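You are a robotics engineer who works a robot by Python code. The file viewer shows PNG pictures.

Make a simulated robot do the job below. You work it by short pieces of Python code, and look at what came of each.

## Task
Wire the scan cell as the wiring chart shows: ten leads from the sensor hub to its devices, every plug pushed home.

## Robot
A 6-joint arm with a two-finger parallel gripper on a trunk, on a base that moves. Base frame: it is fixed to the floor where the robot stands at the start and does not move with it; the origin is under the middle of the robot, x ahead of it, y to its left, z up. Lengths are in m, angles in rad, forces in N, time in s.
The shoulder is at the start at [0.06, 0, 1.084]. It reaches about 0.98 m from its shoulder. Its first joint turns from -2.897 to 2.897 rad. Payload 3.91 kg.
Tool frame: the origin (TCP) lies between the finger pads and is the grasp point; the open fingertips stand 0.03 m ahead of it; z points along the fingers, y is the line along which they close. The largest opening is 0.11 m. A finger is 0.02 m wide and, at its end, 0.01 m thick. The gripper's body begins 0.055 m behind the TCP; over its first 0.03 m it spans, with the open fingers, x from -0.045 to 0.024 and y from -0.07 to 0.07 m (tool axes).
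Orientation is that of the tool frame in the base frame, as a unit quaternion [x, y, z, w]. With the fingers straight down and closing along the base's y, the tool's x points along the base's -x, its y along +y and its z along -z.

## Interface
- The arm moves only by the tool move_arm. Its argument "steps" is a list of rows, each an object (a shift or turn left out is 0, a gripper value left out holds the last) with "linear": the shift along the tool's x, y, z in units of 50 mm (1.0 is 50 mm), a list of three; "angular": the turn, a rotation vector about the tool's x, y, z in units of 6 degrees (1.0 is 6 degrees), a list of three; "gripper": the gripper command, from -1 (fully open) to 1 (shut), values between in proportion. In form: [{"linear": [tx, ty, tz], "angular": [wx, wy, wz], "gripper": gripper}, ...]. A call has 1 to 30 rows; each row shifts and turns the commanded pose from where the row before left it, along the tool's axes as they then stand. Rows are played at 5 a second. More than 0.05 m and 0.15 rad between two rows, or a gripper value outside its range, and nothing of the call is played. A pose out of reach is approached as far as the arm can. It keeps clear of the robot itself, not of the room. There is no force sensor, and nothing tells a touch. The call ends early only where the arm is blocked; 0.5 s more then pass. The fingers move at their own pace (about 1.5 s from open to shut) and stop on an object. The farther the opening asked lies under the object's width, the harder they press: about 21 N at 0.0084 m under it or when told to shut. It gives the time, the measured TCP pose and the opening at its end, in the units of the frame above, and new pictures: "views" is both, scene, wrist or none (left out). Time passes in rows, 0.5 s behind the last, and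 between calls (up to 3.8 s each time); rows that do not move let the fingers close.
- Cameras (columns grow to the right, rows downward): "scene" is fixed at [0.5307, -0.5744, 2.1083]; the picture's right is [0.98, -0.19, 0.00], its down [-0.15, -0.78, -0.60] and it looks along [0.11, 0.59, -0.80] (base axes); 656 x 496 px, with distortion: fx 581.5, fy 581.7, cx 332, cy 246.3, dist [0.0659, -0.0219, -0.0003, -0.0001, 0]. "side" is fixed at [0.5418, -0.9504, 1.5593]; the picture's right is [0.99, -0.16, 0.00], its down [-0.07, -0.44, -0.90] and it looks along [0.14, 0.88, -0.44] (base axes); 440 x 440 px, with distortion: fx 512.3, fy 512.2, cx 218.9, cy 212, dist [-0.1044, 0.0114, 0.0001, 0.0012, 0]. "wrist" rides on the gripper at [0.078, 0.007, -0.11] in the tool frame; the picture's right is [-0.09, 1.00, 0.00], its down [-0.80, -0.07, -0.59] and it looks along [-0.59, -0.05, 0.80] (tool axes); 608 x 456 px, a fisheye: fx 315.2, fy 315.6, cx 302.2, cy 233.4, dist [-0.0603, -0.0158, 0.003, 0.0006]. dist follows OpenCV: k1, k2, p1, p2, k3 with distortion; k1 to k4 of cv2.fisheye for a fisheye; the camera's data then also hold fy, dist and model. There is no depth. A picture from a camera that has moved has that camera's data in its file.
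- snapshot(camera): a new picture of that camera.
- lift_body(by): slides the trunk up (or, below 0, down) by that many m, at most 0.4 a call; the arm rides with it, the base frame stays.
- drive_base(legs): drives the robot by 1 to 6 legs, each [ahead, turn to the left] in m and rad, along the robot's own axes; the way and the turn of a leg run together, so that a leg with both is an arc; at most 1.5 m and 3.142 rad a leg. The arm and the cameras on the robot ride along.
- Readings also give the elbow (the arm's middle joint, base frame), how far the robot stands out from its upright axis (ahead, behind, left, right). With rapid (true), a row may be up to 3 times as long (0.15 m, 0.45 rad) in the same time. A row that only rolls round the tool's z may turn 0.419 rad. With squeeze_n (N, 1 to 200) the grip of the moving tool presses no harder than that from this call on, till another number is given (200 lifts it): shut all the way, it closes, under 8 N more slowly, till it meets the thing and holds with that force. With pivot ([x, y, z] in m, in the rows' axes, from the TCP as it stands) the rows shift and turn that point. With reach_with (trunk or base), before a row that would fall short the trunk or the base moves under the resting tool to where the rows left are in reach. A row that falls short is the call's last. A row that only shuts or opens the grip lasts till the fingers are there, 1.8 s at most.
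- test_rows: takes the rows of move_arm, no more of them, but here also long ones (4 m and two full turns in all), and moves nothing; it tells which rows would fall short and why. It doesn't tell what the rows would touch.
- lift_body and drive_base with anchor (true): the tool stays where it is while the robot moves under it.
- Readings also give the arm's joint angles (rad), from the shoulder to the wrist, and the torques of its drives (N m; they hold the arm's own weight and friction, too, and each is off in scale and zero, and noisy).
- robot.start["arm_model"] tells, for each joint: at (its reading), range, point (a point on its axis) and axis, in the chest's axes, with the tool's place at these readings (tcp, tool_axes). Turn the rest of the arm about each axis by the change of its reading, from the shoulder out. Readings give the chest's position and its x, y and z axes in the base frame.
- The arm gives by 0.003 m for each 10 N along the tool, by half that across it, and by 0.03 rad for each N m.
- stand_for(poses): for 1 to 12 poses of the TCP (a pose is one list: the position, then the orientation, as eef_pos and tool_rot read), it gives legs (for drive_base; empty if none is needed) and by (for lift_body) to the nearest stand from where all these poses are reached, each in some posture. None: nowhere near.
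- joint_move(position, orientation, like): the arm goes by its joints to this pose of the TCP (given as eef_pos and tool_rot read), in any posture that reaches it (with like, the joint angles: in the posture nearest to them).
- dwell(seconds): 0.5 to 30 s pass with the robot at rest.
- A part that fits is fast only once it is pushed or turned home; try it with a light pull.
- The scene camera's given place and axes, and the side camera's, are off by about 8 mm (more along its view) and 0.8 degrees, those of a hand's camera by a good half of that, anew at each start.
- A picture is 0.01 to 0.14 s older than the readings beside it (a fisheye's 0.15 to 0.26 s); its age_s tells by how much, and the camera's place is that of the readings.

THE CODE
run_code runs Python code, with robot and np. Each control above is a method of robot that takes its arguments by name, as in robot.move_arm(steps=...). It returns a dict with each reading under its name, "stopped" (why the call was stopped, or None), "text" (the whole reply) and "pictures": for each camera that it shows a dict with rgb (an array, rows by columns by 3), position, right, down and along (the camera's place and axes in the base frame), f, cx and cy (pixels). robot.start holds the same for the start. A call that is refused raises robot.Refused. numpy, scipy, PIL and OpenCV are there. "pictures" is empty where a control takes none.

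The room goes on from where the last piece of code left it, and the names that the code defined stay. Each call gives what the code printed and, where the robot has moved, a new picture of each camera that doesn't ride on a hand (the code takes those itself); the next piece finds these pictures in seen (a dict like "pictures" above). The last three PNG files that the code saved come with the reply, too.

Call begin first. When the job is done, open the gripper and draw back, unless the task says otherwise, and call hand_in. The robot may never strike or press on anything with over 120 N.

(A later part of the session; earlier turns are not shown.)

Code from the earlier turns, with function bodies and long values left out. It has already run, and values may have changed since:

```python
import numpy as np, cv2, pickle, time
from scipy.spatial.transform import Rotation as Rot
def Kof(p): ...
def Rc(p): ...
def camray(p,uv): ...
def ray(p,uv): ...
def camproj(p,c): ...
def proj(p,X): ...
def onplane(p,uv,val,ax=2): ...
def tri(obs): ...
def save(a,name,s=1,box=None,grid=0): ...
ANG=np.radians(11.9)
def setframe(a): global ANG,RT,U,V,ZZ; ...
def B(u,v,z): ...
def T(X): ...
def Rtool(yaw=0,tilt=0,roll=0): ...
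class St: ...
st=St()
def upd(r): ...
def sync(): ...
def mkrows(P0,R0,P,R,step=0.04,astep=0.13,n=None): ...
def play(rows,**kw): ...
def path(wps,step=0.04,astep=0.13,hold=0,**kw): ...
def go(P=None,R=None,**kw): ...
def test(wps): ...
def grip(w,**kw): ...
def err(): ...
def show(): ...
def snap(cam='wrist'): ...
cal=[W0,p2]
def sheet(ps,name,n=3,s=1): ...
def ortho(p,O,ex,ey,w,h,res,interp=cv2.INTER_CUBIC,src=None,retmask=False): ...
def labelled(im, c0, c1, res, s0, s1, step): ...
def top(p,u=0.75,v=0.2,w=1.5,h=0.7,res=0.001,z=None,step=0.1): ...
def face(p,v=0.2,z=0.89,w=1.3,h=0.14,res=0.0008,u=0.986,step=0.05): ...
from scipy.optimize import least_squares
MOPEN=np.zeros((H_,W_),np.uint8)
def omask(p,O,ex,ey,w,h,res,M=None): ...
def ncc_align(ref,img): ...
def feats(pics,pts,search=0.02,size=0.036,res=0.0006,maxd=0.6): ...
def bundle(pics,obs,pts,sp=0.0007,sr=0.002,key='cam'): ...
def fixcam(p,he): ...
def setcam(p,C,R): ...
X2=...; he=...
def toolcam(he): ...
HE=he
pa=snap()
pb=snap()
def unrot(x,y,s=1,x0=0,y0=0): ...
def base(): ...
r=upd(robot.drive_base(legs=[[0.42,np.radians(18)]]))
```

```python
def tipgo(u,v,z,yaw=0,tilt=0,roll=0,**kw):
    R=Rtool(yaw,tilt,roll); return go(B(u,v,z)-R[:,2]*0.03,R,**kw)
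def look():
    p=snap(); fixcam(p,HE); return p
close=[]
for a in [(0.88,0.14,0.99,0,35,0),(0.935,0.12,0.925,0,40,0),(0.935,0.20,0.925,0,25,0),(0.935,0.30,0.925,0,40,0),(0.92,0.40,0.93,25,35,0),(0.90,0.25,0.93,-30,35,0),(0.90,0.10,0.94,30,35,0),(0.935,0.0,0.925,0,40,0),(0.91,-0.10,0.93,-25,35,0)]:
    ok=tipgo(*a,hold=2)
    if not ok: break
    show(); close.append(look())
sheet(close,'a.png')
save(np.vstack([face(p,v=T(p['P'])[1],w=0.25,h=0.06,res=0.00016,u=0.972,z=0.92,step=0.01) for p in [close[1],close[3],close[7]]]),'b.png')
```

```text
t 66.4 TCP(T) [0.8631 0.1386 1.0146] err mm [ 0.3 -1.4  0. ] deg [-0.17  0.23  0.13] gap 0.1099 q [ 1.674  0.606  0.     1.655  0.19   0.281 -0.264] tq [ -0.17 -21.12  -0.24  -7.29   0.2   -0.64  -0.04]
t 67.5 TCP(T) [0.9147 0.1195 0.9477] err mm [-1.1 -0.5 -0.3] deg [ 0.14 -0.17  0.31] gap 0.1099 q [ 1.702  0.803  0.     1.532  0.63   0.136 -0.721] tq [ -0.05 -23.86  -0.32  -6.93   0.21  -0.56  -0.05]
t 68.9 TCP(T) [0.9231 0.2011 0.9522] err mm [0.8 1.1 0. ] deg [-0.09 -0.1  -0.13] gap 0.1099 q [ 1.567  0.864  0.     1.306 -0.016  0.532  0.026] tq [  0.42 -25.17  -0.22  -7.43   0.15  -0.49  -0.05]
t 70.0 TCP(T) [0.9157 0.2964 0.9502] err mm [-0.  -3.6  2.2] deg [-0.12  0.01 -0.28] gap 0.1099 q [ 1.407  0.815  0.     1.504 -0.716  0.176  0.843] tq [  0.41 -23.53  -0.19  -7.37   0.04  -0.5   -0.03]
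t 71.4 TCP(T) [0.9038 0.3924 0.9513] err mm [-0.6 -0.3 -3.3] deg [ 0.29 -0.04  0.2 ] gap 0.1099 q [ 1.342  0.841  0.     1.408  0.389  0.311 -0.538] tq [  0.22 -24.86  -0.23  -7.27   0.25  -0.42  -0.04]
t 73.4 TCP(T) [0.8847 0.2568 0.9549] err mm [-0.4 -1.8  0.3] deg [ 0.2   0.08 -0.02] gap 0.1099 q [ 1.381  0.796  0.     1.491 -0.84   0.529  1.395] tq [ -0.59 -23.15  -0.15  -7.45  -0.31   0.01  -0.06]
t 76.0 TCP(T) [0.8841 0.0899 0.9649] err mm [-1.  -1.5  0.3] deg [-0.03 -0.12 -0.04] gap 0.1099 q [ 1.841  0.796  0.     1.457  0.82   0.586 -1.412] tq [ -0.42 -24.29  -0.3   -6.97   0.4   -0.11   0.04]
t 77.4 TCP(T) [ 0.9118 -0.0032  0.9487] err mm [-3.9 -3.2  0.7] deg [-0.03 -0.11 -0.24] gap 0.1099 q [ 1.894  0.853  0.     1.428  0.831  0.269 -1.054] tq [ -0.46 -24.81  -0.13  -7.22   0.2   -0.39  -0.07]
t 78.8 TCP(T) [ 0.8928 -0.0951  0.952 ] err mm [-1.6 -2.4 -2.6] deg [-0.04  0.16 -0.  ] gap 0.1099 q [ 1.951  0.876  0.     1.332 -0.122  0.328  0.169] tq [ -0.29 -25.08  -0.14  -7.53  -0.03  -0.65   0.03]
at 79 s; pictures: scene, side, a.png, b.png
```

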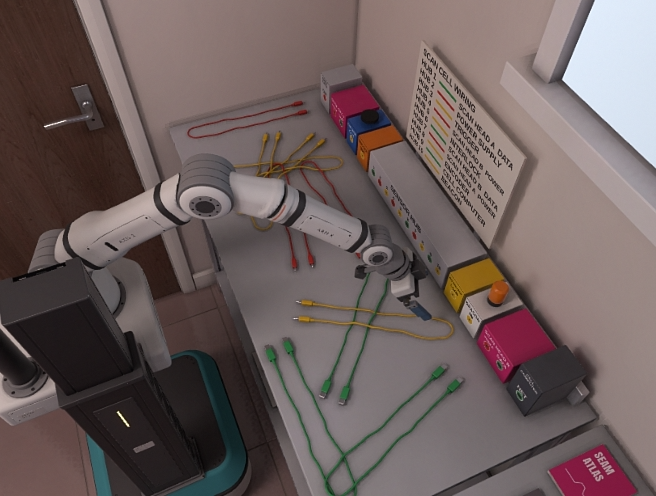

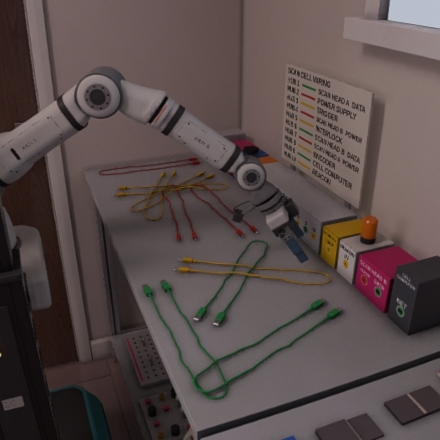

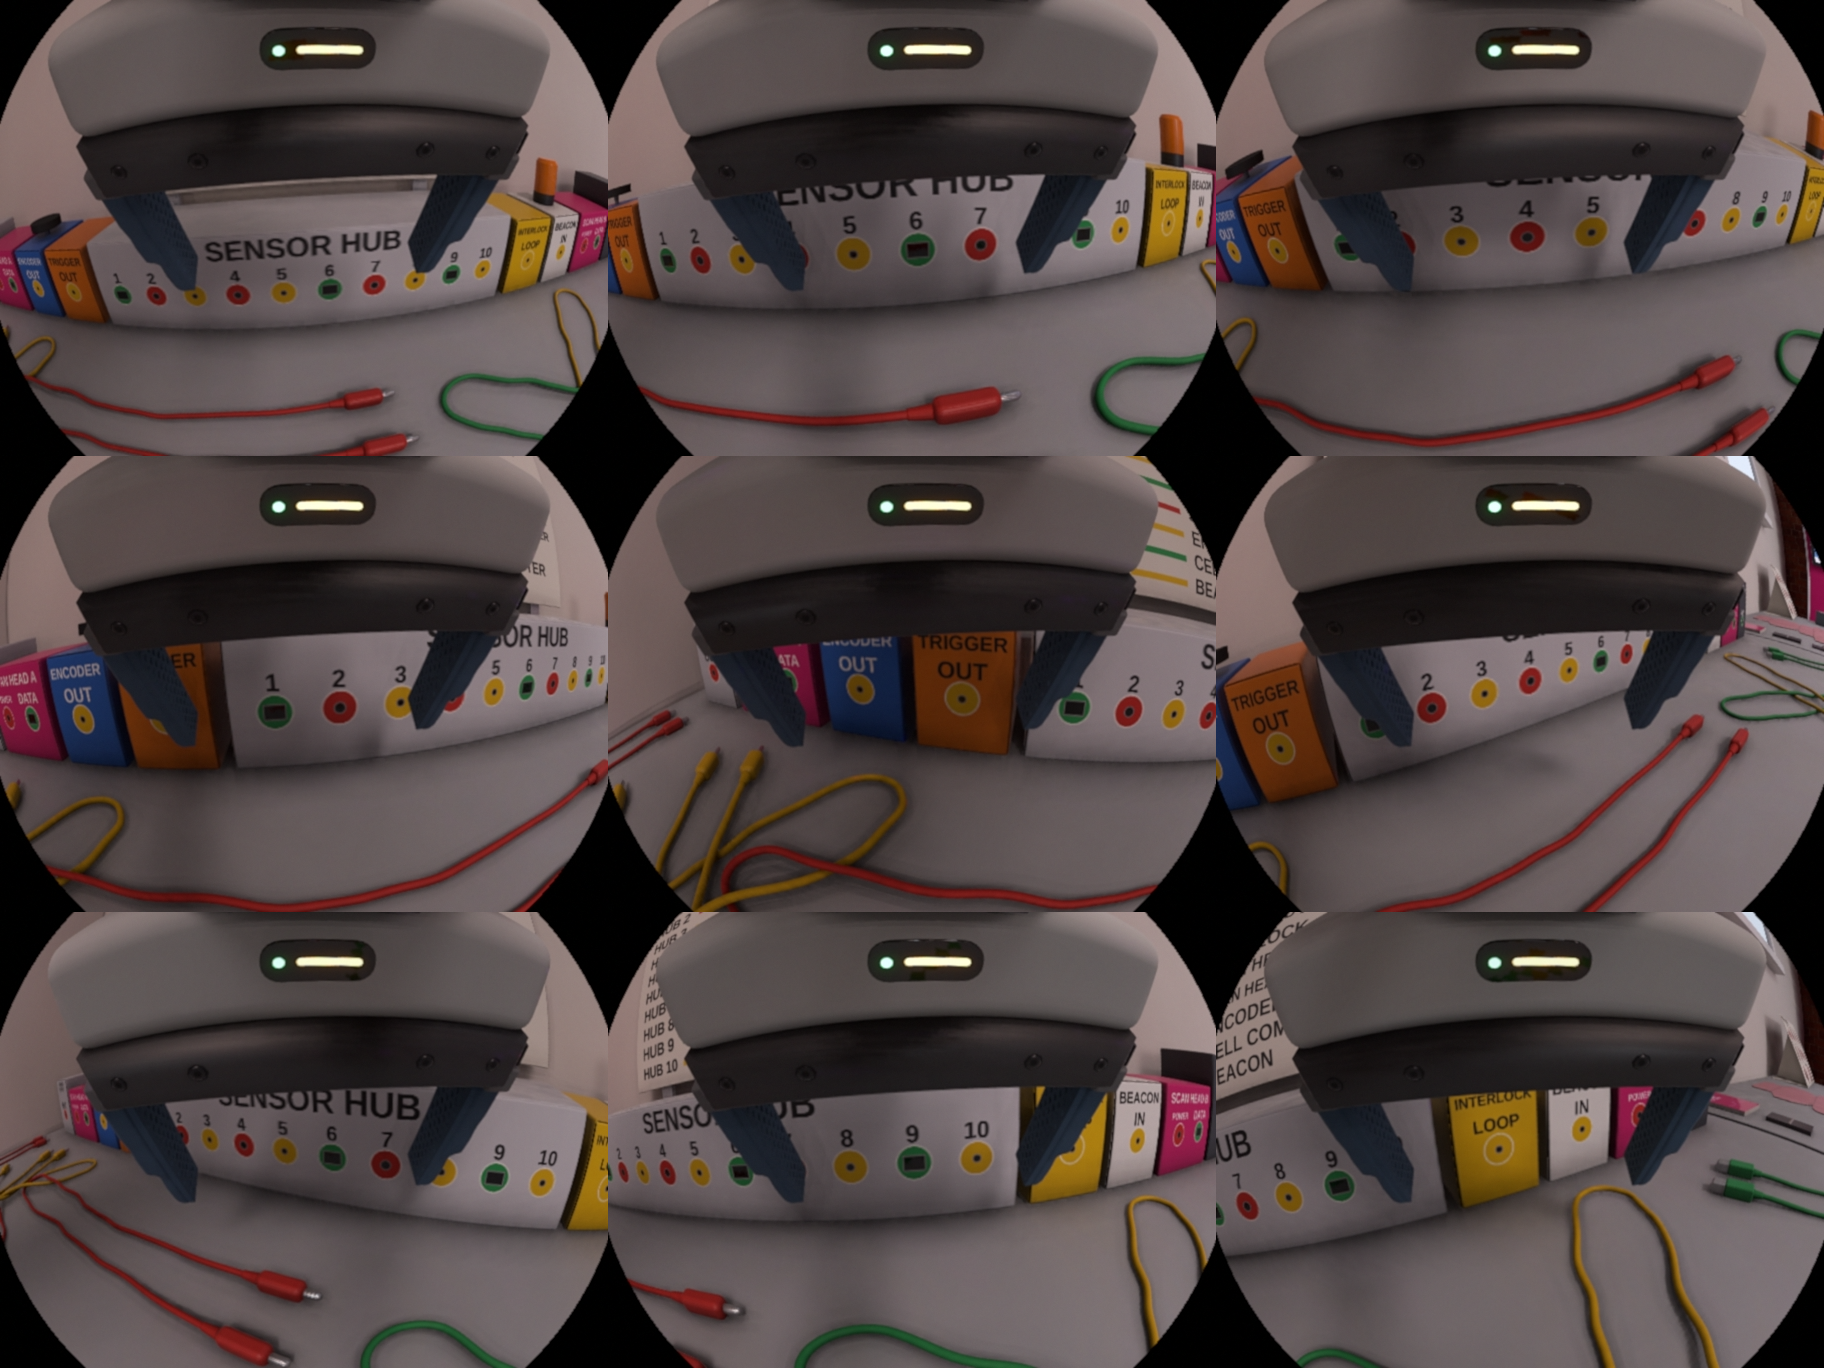

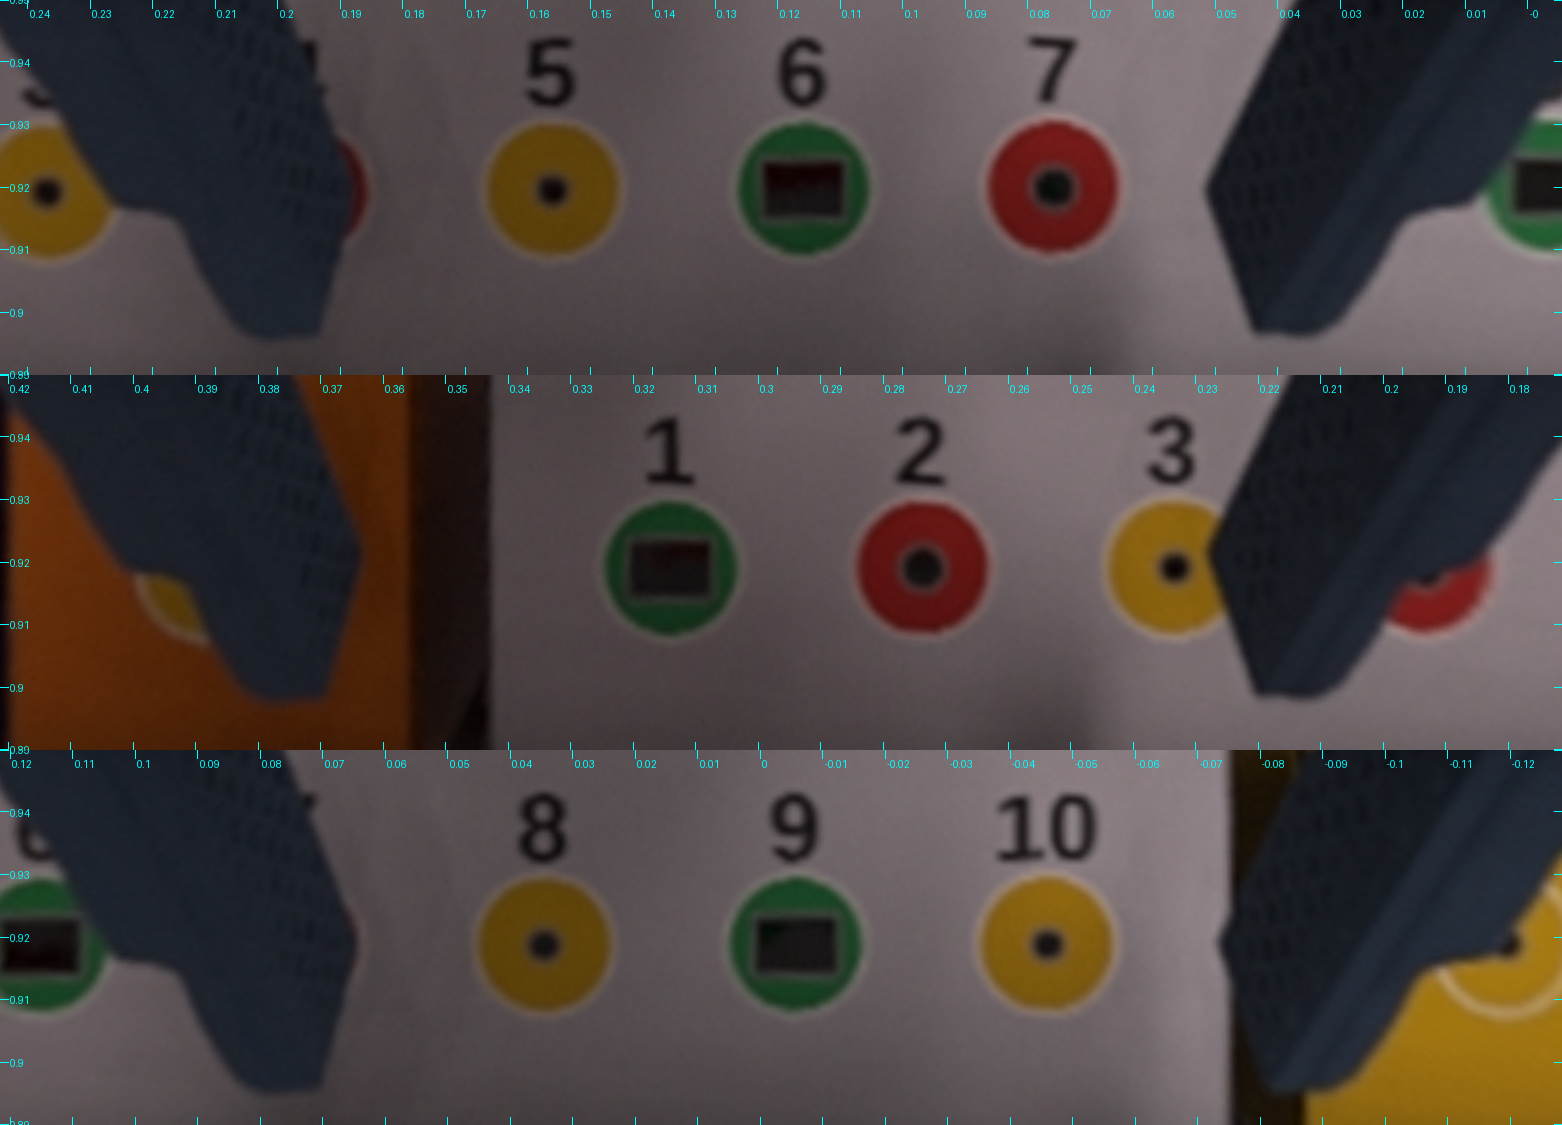

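```python
tipgo(0.86,-0.05,0.96,0,15)
pl=[]
for a in [(0.83,0.11,0.915,-90,10),(0.70,0.0,0.915,-120,5),(0.63,-0.04,0.915,-120,5),(0.60,-0.07,0.915,-90,5),(0.55,-0.08,0.915,-20,0),(0.56,-0.05,0.915,45,10),(0.64,-0.20,0.915,30,20)]:
    ok=tipgo(*a,hold=2)
    if not ok: break
    show(); pl.append(look())
sheet(pl,'a.png')
```

```text
t 83.5 TCP(T) [0.8303 0.1138 0.9447] err mm [ 0.3 -1.4  0.2] deg [-0.01  0.2  -0.25] gap 0.1099 q [ 1.646  0.843  0.     1.319 -0.211  0.981  1.627] tq [ -0.1  -24.01  -0.25  -7.12  -0.08  -0.01  -0.05]
t 85.0 TCP(T) [0.6968 0.0004 0.9439] err mm [-4.5 -1.9 -1. ] deg [-0.17 -0.21  0.13] gap 0.1099 q [ 1.902  0.628  0.     1.731 -0.12   0.798  1.855] tq [ -0.33 -19.87  -0.37  -6.48  -0.05   0.11   0.04]
t 86.1 TCP(T) [ 0.629  -0.0399  0.9446] err mm [-2.3 -2.1 -0.3] deg [-0.22 -0.12 -0.12] gap 0.1099 q [ 2.021  0.539  0.     1.899 -0.136  0.71   1.761] tq [ -0.17 -17.96  -0.25  -6.18  -0.05   0.14   0.01]
t 87.7 TCP(T) [ 0.5987 -0.0689  0.944 ] err mm [-1.3 -1.5 -0.9] deg [ 0.17 -0.2  -0.1 ] gap 0.1099 q [ 2.107  0.503  0.     1.972 -0.126  0.625  1.147] tq [ -0.3  -17.63  -0.35  -5.54  -0.05  -0.03   0.02]
t 90.2 TCP(T) [ 0.5499 -0.0821  0.9445] err mm [-0.1 -2.1 -0.5] deg [-0.03 -0.11 -0.04] gap 0.1099 q [ 2.215  0.457  0.     2.049 -0.002  0.632 -0.286] tq [ -0.52 -15.99  -0.22  -5.09  -0.01  -0.03   0.02]
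t 92.5 TCP(T) [ 0.5548 -0.0551  0.9452] err mm [-1.6 -1.4  0.7] deg [-0.18 -0.26  0.14] gap 0.1099 q [ 2.239  0.435  0.     2.107  0.311  0.595 -1.703] tq [ -0.19 -16.03  -0.12  -5.12   0.24  -0.03   0.03]
t 94.2 TCP(T) [ 0.6313 -0.2075  0.9417] err mm [ 0.2 -2.3 -1.5] deg [ 0.21 -0.12  0.08] gap 0.1099 q [ 2.419  0.71   0.     1.616  0.487  0.801 -1.705] tq [ -0.12 -22.39  -0.2   -6.38   0.4    0.02  -0.04]
at 94 s; pictures: scene, side, a.png
```

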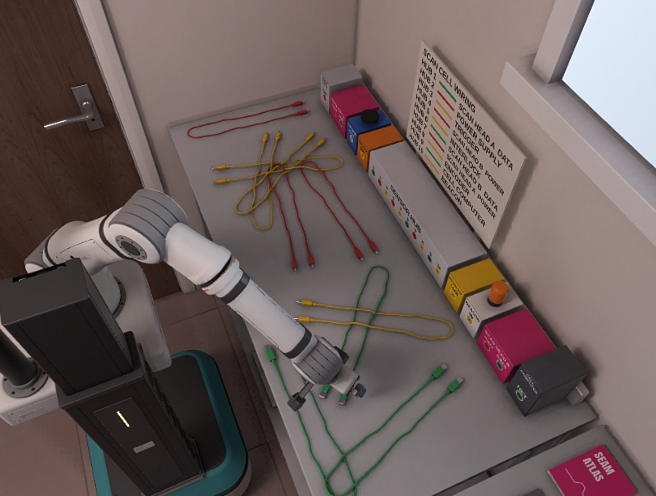

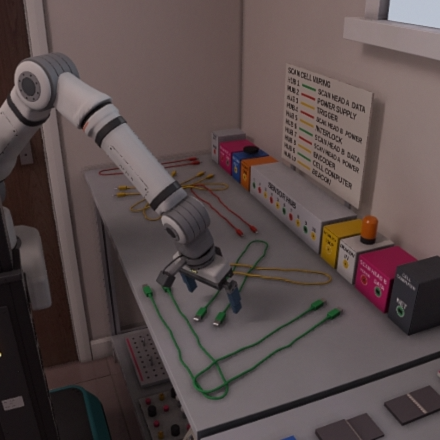

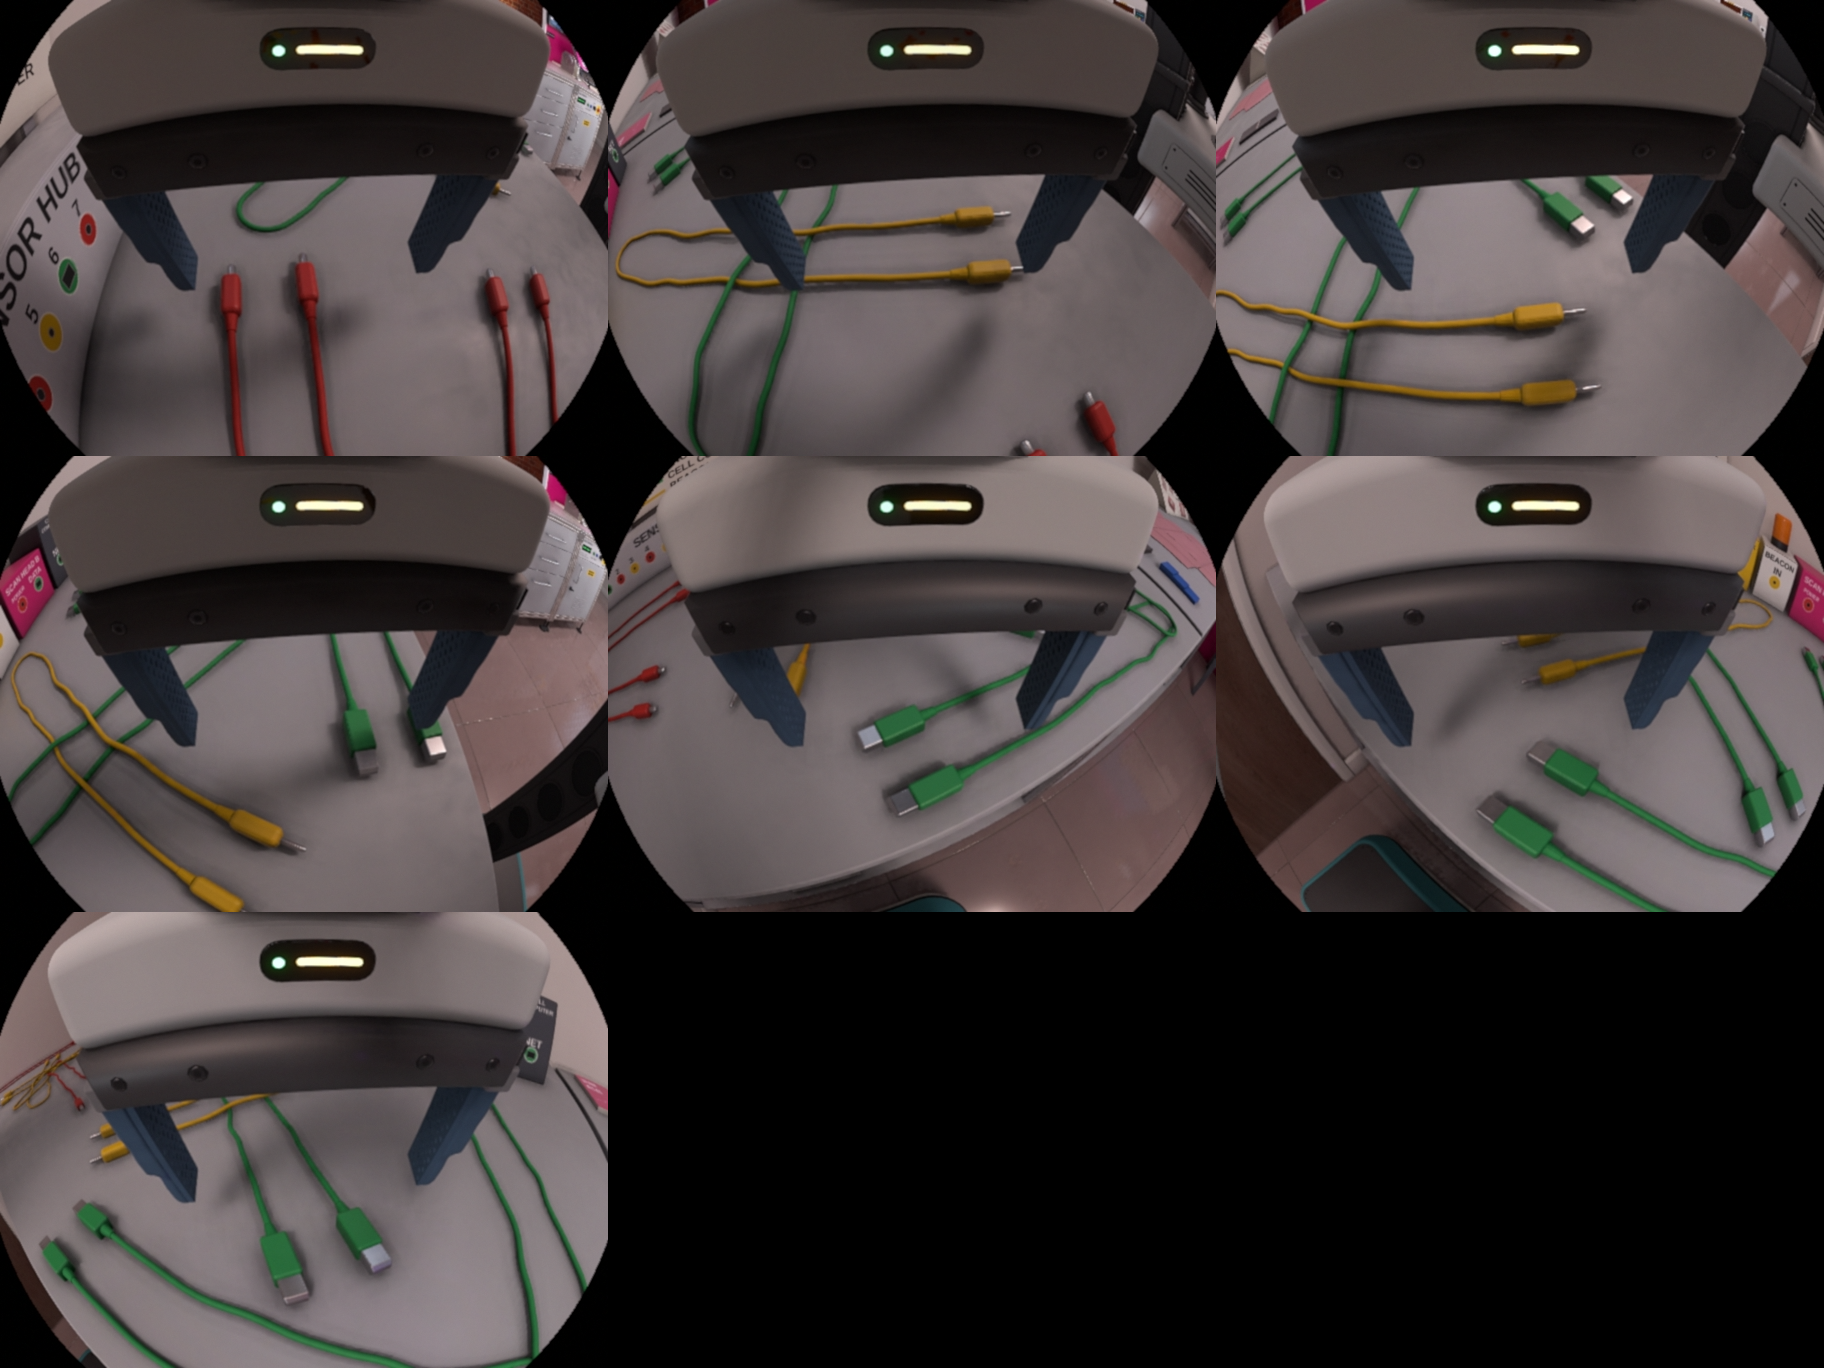

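```python
tipgo(0.66,0.05,1.0,0,10)
def gam(a,g=0.7): return (255*(a/255.)**g).astype(np.uint8)
def crop(p,x,y,w=120,h=90,s=5):
    a=np.rot90(p['rgb'],2); x=int(x);y=int(y)
    a=np.pad(a,((h,h),(w,w),(0,0)))
    return gam(cv2.resize(np.ascontiguousarray(a[y+h-h//2:y+h+h//2,x+w-w//2:x+w+w//2]),None,fx=s,fy=s,interpolation=cv2.INTER_CUBIC))
sheet([crop(pl[0],305,280),crop(close[1],365,405),crop(pl[2],335,392),crop(pl[3],265,375),crop(pl[3],362,285),crop(pl[4],285,272),crop(pl[4],315,332),crop(pl[5],300,370),crop(pl[6],285,352)],'a.png')
```

```text
at 96 s; pictures: scene, side, a.png
```

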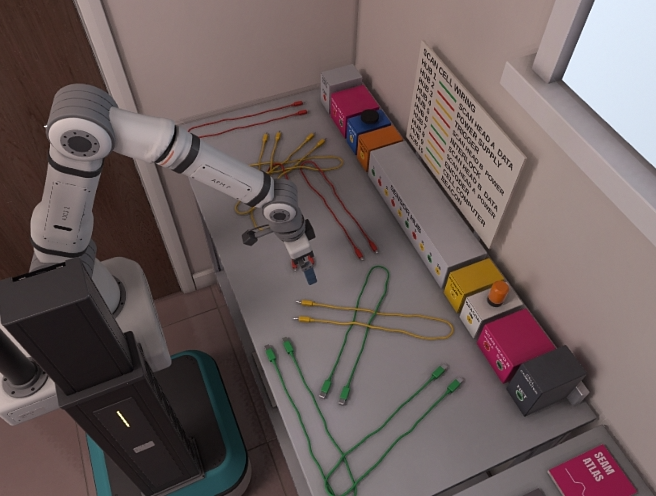

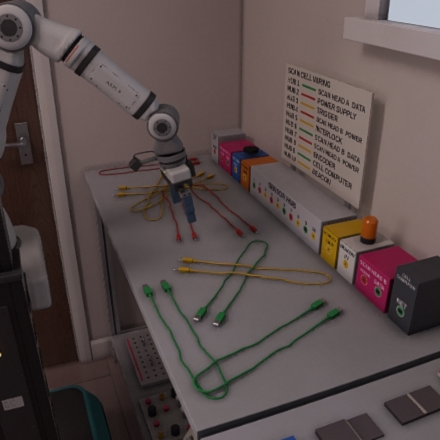

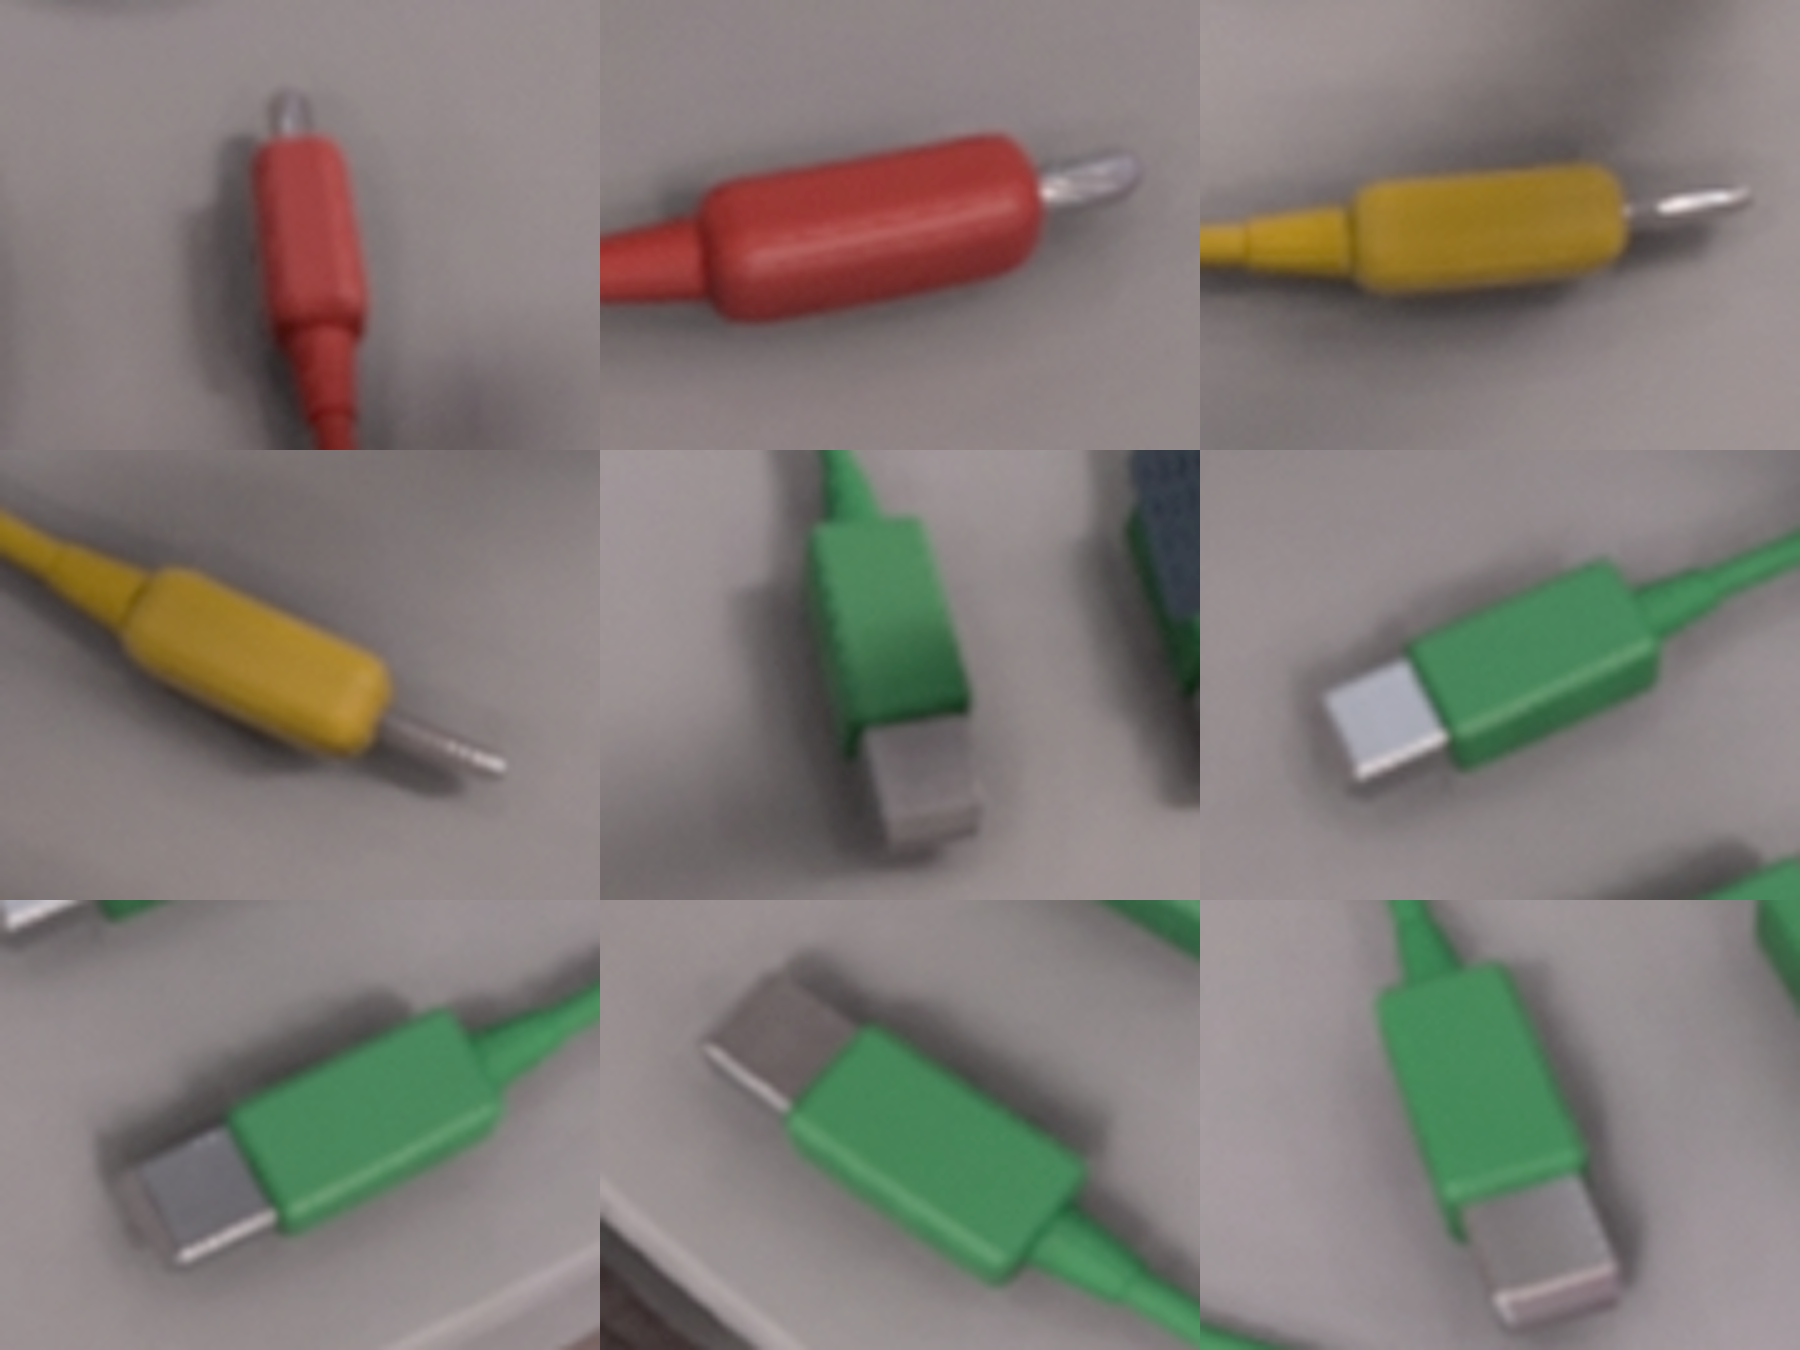

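```python
lib=r'''
from scipy.ndimage import map_coordinates, gaussian_filter1d, gaussian_filter
NAMES=['PWR','APW','ADT','ENC','TRG']+['H%d'%i for i in range(1,11)]+['ILK','BCN','BPW','BDT','NET']
COL=dict(zip(NAMES,'rrgyy'+'gryrygrygy'+'yyrgg'))
def samp(p,X,src=None):
    uv=proj(p,X.reshape(-1,3)); a=(p['rgb'] if src is None else src).astype(np.float32)
    if a.ndim==2: return map_coordinates(a,[uv[:,1],uv[:,0]],order=0).reshape(X.shape[:-1])
    return np.stack([map_coordinates(a[...,c],[uv[:,1],uv[:,0]],order=3 if False else 1) for c in range(3)],-1).reshape(X.shape)
def ringfit(p,X,col,M=None,R0=0.0105,dr=0.003,minn=20,it=3,dbg=False):
    # edge between the coloured disc and its white rim; returns centre on the face plane
    X=np.array(X,float);ch={'r':1,'g':0,'y':2}[col]
    th=np.arange(72)*np.pi/36
    for k in range(it):
        rr=R0+np.linspace(-dr,dr,61)
        D=np.cos(th)[:,None]*V+np.sin(th)[:,None]*ZZ
        PP=X+rr[None,:,None]*D[:,None,:]
        c=samp(p,PP); ok=samp(p,PP[:,15:46],MOPEN if M is None else M).min(1)>0
        s=gaussian_filter1d(c[...,ch],0.0003/(rr[1]-rr[0]),axis=1,order=1,mode='nearest')
        i=s[:,2:-2].argmax(1)+2;n=np.arange(72)
        a,b,cc=s[n,i-1],s[n,i],s[n,i+1]
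        r=rr[i]+np.clip(0.5*(a-cc)/np.minimum(a-2*b+cc,-1e-9),-1,1)*(rr[1]-rr[0])
        if ok.sum()<minn: return None
        ok&=b>0.35*np.percentile(b[ok],75)
        if ok.sum()<minn: return None
        A=np.c_[np.cos(th),np.sin(th),np.ones(72)][ok];y=r[ok]-R0;w=np.ones(len(y))
        for sc in [0.001,0.0005,0.0003,0.0002,0.0002]:
            x=np.linalg.solve((A.T*w)@A+np.diag([1e-3,1e-3,2.]),(A.T*w)@y);e=y-A@x;w=1/(1+(e/sc)**2)
        X=X+x[0]*V+x[1]*ZZ; dr=max(dr*0.6,0.0015)
    return X,R0+x[2],int((np.abs(e)<0.0003).sum()),np.median(np.abs(e))
'''
open('lib5.py','w').write(lib); exec(lib)
SOCK={n:B(0.972,v,0.919) for n,v in zip(NAMES,[0.682,0.602,0.55,0.473,0.396,0.3143,0.2742,0.2342,0.194,0.155,0.115,0.075,0.035,-0.0055,-0.046,-0.119,-0.193,-0.264,-0.314,-0.387])}
allp=cal+close+pl
def sockobs(pics,maxd=0.45,minn=50,verbose=False):
    obs=[]
    for i,p in enumerate(pics):
        for j,n in enumerate(NAMES):
            d=SOCK[n]-p['position'];D=np.linalg.norm(d)
            if D>maxd or d@p['along']/D<0.6 or d@U/D<0.45: continue
            f=ringfit(p,SOCK[n],COL[n],M=p.get('M'),dr=0.004,it=4)
            if f is None or f[2]<minn: continue
            obs.append((i,j,proj(p,f[0])))
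            if verbose: print(i,n,T(f[0]),round(f[1]*1000,2),f[2],round(D,2))
    return obs
o1=sockobs(allp,verbose=False); print(len(o1))
pts3=[(SOCK[n],-V,-ZZ) for n in NAMES]+[(X2[j],-V,-U) for j in X2 if j>=27 and T(X2[j])[2]<0.884]
o2=[o for o in feats(allp,pts3,search=0.006,size=0.03) if o[1]>=20]; print(len(o2))
for key in ['meas','cam']:
    he,d,X3,C,RC=bundle(allp,o1+o2,pts3,key=key)
for j in X3: print(j,NAMES[j] if j<20 else '',T(X3[j]),sum(o[1]==j for o in o1+o2))
```

```text
100
79
code6:67: RuntimeWarning: invalid value encountered in sqrt
  print(key,'he',(he[:3]*1000).round(2),np.degrees(he[3:]).round(3),'sd',(np.sqrt(np.diag(cov))[:3]*1000).round(2),'px med',np.median(np.abs(e)).round(3),'pose rms',(d[:,:3].std(0)*1000).round(2),np.degrees(d[:,3:].std(0)).round(3))
meas he [-4.81  0.33  2.26] [-0.002  0.2   -0.334] sd [0.57 0.44 1.18] px med 0.052 pose rms [0.94 0.57 0.63] [0.053 0.057 0.058]
cam he [-4.45  0.6   2.92] [-0.011  0.217 -0.376] sd [0.63 0.49 1.21] px med 0.053 pose rms [0.91 0.78 0.46] [0.043 0.056 0.062]
4 TRG [0.9707 0.3886 0.9181] 2
5 H1 [0.9699 0.3149 0.9188] 3
6 H2 [0.9702 0.275  0.9187] 5
7 H3 [0.9707 0.235  0.9186] 7
8 H4 [0.9709 0.1951 0.9186] 7
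9 H5 [0.9711 0.1552 0.9186] 10
10 H6 [0.9712 0.1153 0.9186] 8
11 H7 [0.9715 0.0754 0.9186] 9
12 H8 [0.9717 0.0356 0.9185] 9
13 H9 [ 0.972  -0.0044  0.9184] 13
14 H10 [ 0.9723 -0.0444  0.9184] 11
15 ILK [ 0.9727 -0.1177  0.9183] 7
16 BCN [ 0.9731 -0.1918  0.9183] 5
17 BPW [ 0.9744 -0.2655  0.9174] 2
18 BDT [ 0.9991 -0.3269  0.9012] 1
19 NET [ 1.0157 -0.4197  0.8902] 1
20  [0.6594 0.1292 0.8842] 3
21  [0.8764 0.0351 0.8791] 14
22  [ 0.7928 -0.076   0.8829] 13
23  [ 0.7624 -0.0971  0.8837] 12
24  [ 0.7588 -0.0405  0.8834] 12
25  [ 0.7326 -0.0853  0.8837] 11
26  [ 0.9422 -0.1746  0.88  ] 7
27  [ 0.5677 -0.3679  0.8815] 3
28  [0.6469 0.289  0.881 ] 4
at 96 s; pictures: none, as the robot has not moved
```

```python
HE=np.r_[-0.0046,0.00045,0.0026,np.radians([-0.006,0.21,-0.355])]
setframe(np.radians(13.07))
for p in allp: fixcam(p,HE)
for j in range(4,17): print(NAMES[j],T(X3[j]))
tipgo(0.93,0.22,0.905,0,0) if False else None
tipgo(0.56,0.20,0.905,90,0,hold=2); show()
fp=[]
for w in [0.11,0.08,0.05,0.03,0.015,0.0]:
    grip(w); upd(robot.dwell(seconds=0.5)); p=look(); fp.append(p); print(w,st.gap)
sheet([gam(cv2.resize(p['rgb'][150:290,160:460],None,fx=3,fy=3,interpolation=cv2.INTER_CUBIC)) for p in fp],'a.png',2)
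```

```text
TRG [0.9732 0.3823 0.9181]
H1 [0.9719 0.3086 0.9188]
H2 [0.9719 0.2687 0.9187]
H3 [0.9722 0.2287 0.9186]
H4 [0.9721 0.1889 0.9186]
H5 [0.972  0.149  0.9186]
H6 [0.9719 0.1091 0.9186]
H7 [0.9719 0.0692 0.9186]
H8 [0.9719 0.0293 0.9185]
H9 [ 0.972  -0.0106  0.9184]
H10 [ 0.972  -0.0507  0.9184]
ILK [ 0.972  -0.1239  0.9183]
BCN [ 0.9718 -0.198   0.9183]
t 99.2 TCP(T) [0.559  0.2002 0.9343] err mm [-1.   0.2 -0.7] deg [-0.16  0.02 -0.16] gap 0.1099 q [ 1.552  0.34   0.     2.306 -0.003  0.494 -1.543] tq [  0.35 -13.48  -0.26  -4.87   0.12   0.13  -0.06]
0.11 0.1099
0.08 0.08
0.05 0.0499
0.03 0.0302
0.015 0.0149
0.0 0.0
at 106 s; pictures: scene, side, a.png
```

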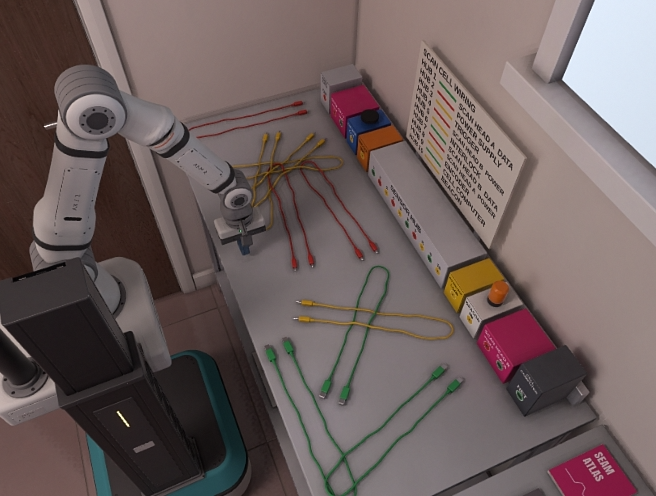

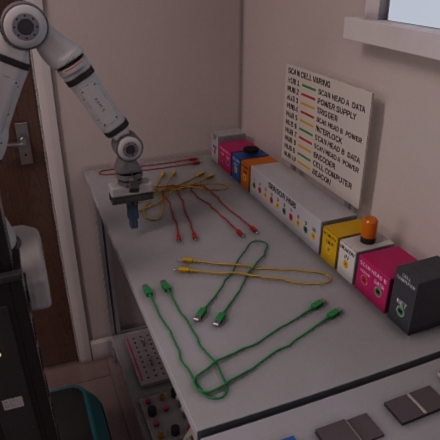

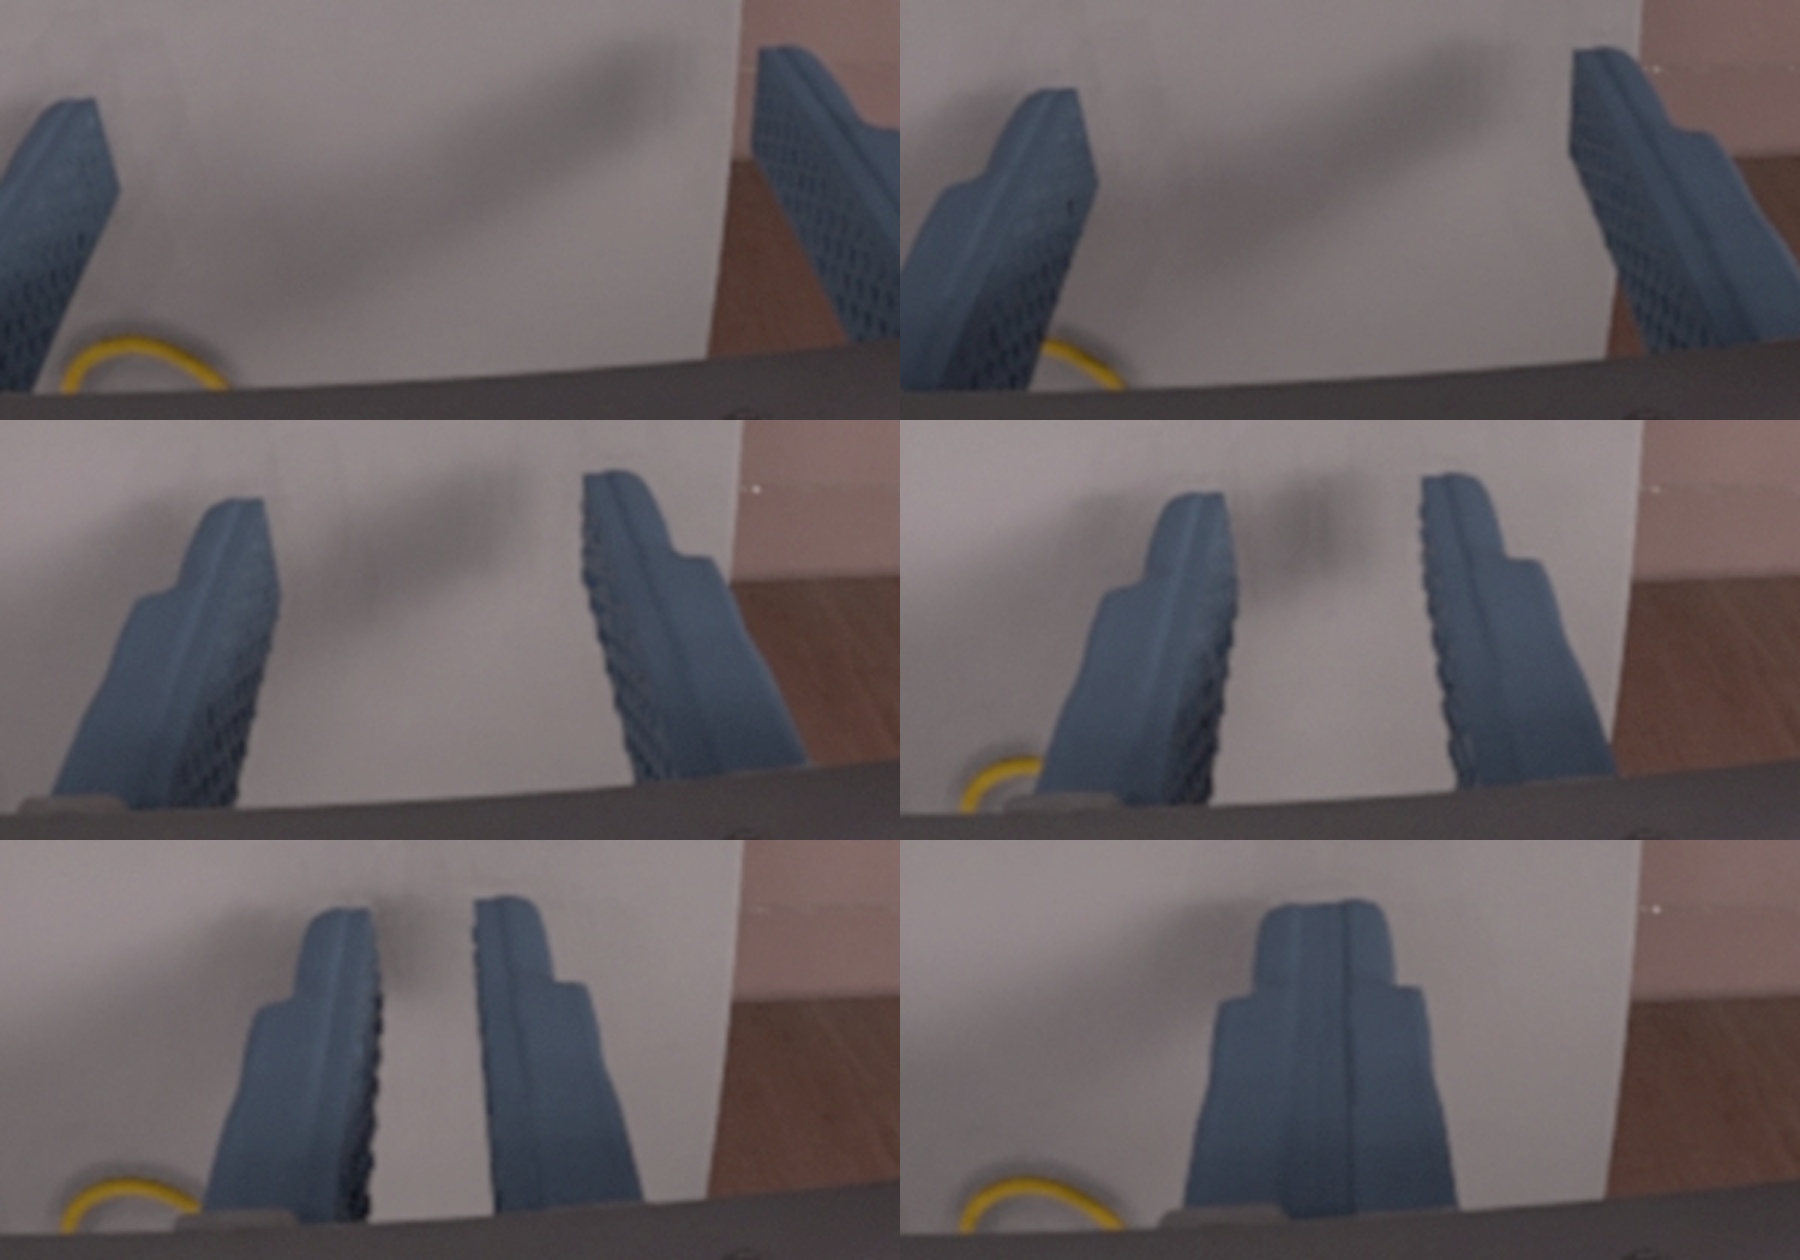

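```python
tc=toolcam(HE)
L=np.array([(94,98),(175,88),(262,79),(322,73),(369,68)]);Rr=np.array([(759,48),(674,50),(584,54),(523,58),(475,60)])
cv=lambda a:(a+.5)/3-.5+[160,150]
g=np.array([.1099,.08,.0499,.0302,.0149])
def f(x): return np.r_[(proj(tc,np.c_[g*0+x[0],x[1]-g/2-x[3],g*0+x[2]])-cv(L)).ravel(),(proj(tc,np.c_[g*0+x[0],x[1]+g/2+x[3],g*0+x[2]])-cv(Rr)).ravel()]
s=least_squares(f,[0.01,0,0.03,0]); print(s.x*1000,s.fun.round(1))
lib=r'''
AM=robot.start['arm_model']
def fk(q=None,r=None):
    r=st.r if r is None else r; q=np.array(r['joint angles']) if q is None else q
    R=np.eye(3);t=np.zeros(3);ax=[];pt=[]
    for i in range(7):
        a=np.array(AM['axis'][i]);p=np.array(AM['point'][i])
        ax.append(R@a);pt.append(R@p+t)
        if np.linalg.norm(a)==0: continue
        Ri=Rot.from_rotvec(a/np.linalg.norm(a)*(q[i]-AM['at'][i])).as_matrix()
        t=t+R@(p-Ri@p);R=R@Ri
    Cc=np.array(r['chest axes']).T;c=np.array(r['chest position'])
    return c+Cc@(R@np.array(AM['tcp'])+t),Cc@R@np.array(AM['tool_axes']).T,np.array(ax)@Cc.T,c+np.array(pt)@Cc.T
def force(dtq):
    # force that the tool exerts at the fingertips (table axes)
    P,R,ax,pt=fk();tip=P+R[:,2]*0.027
    J=np.cross(ax,tip-pt); w=1/np.array([.3,.3,9,.25,.06,.06,.06])
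    return T(np.linalg.lstsq(J*w[:,None],dtq*w,rcond=None)[0])
def tipT(): return T(st.P+st.R[:,2]*0.03)
def ctipT(): return T(st.cP+st.cR[:,2]*0.03)
'''
open('lib6.py','w').write(lib); exec(lib)
tipgo(0.56,0.20,0.888,90,0,step=0.01,hold=1)
tq0=st.tq.copy()
for z in np.arange(0.886,0.872,-0.001):
    tipgo(0.56,0.20,z,90,0)
    F=force(st.tq-tq0)
    print(round(z,4),tipT(),T(fk()[0])[2].round(4),st.tq,F.round(1))
    if F[2]<-7: break
tipgo(0.56,0.20,0.92,90,0,step=0.01)
```

```text
[10.2237  1.0192 29.9133  1.0667] [ 0.1 -0.1  0.  -0.1  0.1 -0.3 -0.1 -0.2 -0.1  0.1  0.2  0.2  0.1  0.2 -0.1  0.1 -0.1 -0.2  0.   0.1]
0.886 [0.5587 0.1984 0.8863] 0.9159 [  0.22 -13.54  -0.27  -4.52   0.04   0.03  -0.01] [ 0.3 -0.3 -0.7]
0.885 [0.5591 0.1988 0.8843] 0.9143 [  0.07 -13.42  -0.28  -4.2    0.07  -0.03  -0.04] [ 0.4  0.1 -1.6]
0.884 [0.559  0.1987 0.8843] 0.9143 [  0.04 -13.84  -0.26  -4.11   0.07   0.05  -0.01] [ 0.   0.1 -0.4]
0.883 [0.5603 0.1989 0.8834] 0.9139 [  0.18 -13.42  -0.18  -3.97   0.07  -0.02  -0.05] [ 0.3 -0.  -1.8]
0.882 [0.5591 0.1985 0.8811] 0.9126 [ -0.29 -13.54  -0.21  -4.04   0.03  -0.03   0.04] [ 0.4  0.2 -1.5]
0.881 [0.5586 0.1987 0.8808] 0.9111 [  0.11 -13.63  -0.15  -3.88   0.07  -0.04   0.  ] [ 0.3  0.  -1.5]
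0.88 [0.5599 0.1989 0.8799] 0.9104 [  0.58 -14.43  -0.3   -4.37   0.13   0.06  -0.02] [-0.  -0.1  1.1]
0.879 [0.5602 0.1989 0.8799] 0.9105 [ -0.25 -12.06  -0.33  -3.5   -0.04  -0.16   0.06] [ 0.9 -0.3 -5.8]
0.878 [0.5602 0.1989 0.8799] 0.9106 [  0.08 -10.76  -0.16  -3.27   0.02  -0.13   0.01] [ 0.9 -0.2 -8.7]
at 112 s; pictures: scene, side
```

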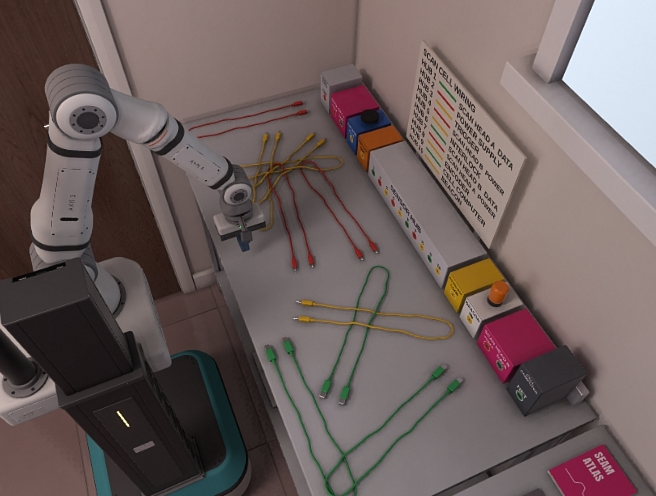

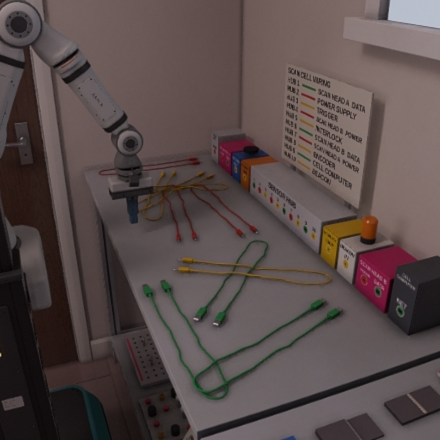

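```python
ZT=0.879
HE[1]-=0.0007
grip(0.11)
tipgo(0.66,0.15,1.03,0,15)
def drive_to(v,du=None):
    c,h,_,_=base(); d=v-c[1]
    # steer gently so that the base stays near u=0.185 and parallel
    r=upd(robot.drive_base(legs=[[d,np.radians(90-h)]])); sync(); print('base',base()[:2]); return r
drive_to(0.40)
lp=[]
for a in [(0.80,0.45,1.02,0,10),(0.80,0.45,0.94,0,5),(0.70,0.45,0.94,20,0),(0.92,0.46,0.94,0,30),(0.91,0.60,0.94,15,30),(0.82,0.58,0.96,50,25)]:
    ok=tipgo(*a,hold=2)
    if not ok: break
    lp.append(look())
show()
sheet(lp,'a.png')
```

```text
base (array([0.1803, 0.4002, 1.0844]), np.float64(90.14492958023996))
t 127.3 TCP(T) [0.8088 0.5726 0.9865] err mm [-3.   2.3 -0.7] deg [-0.32  0.07  0.11] gap 0.11 q [ 1.496  0.639  0.     1.632  0.536  0.627 -1.197] tq [ -0.36 -20.54  -0.26  -7.37   0.24  -0.03   0.04]
at 127 s; pictures: scene, side, a.png
```

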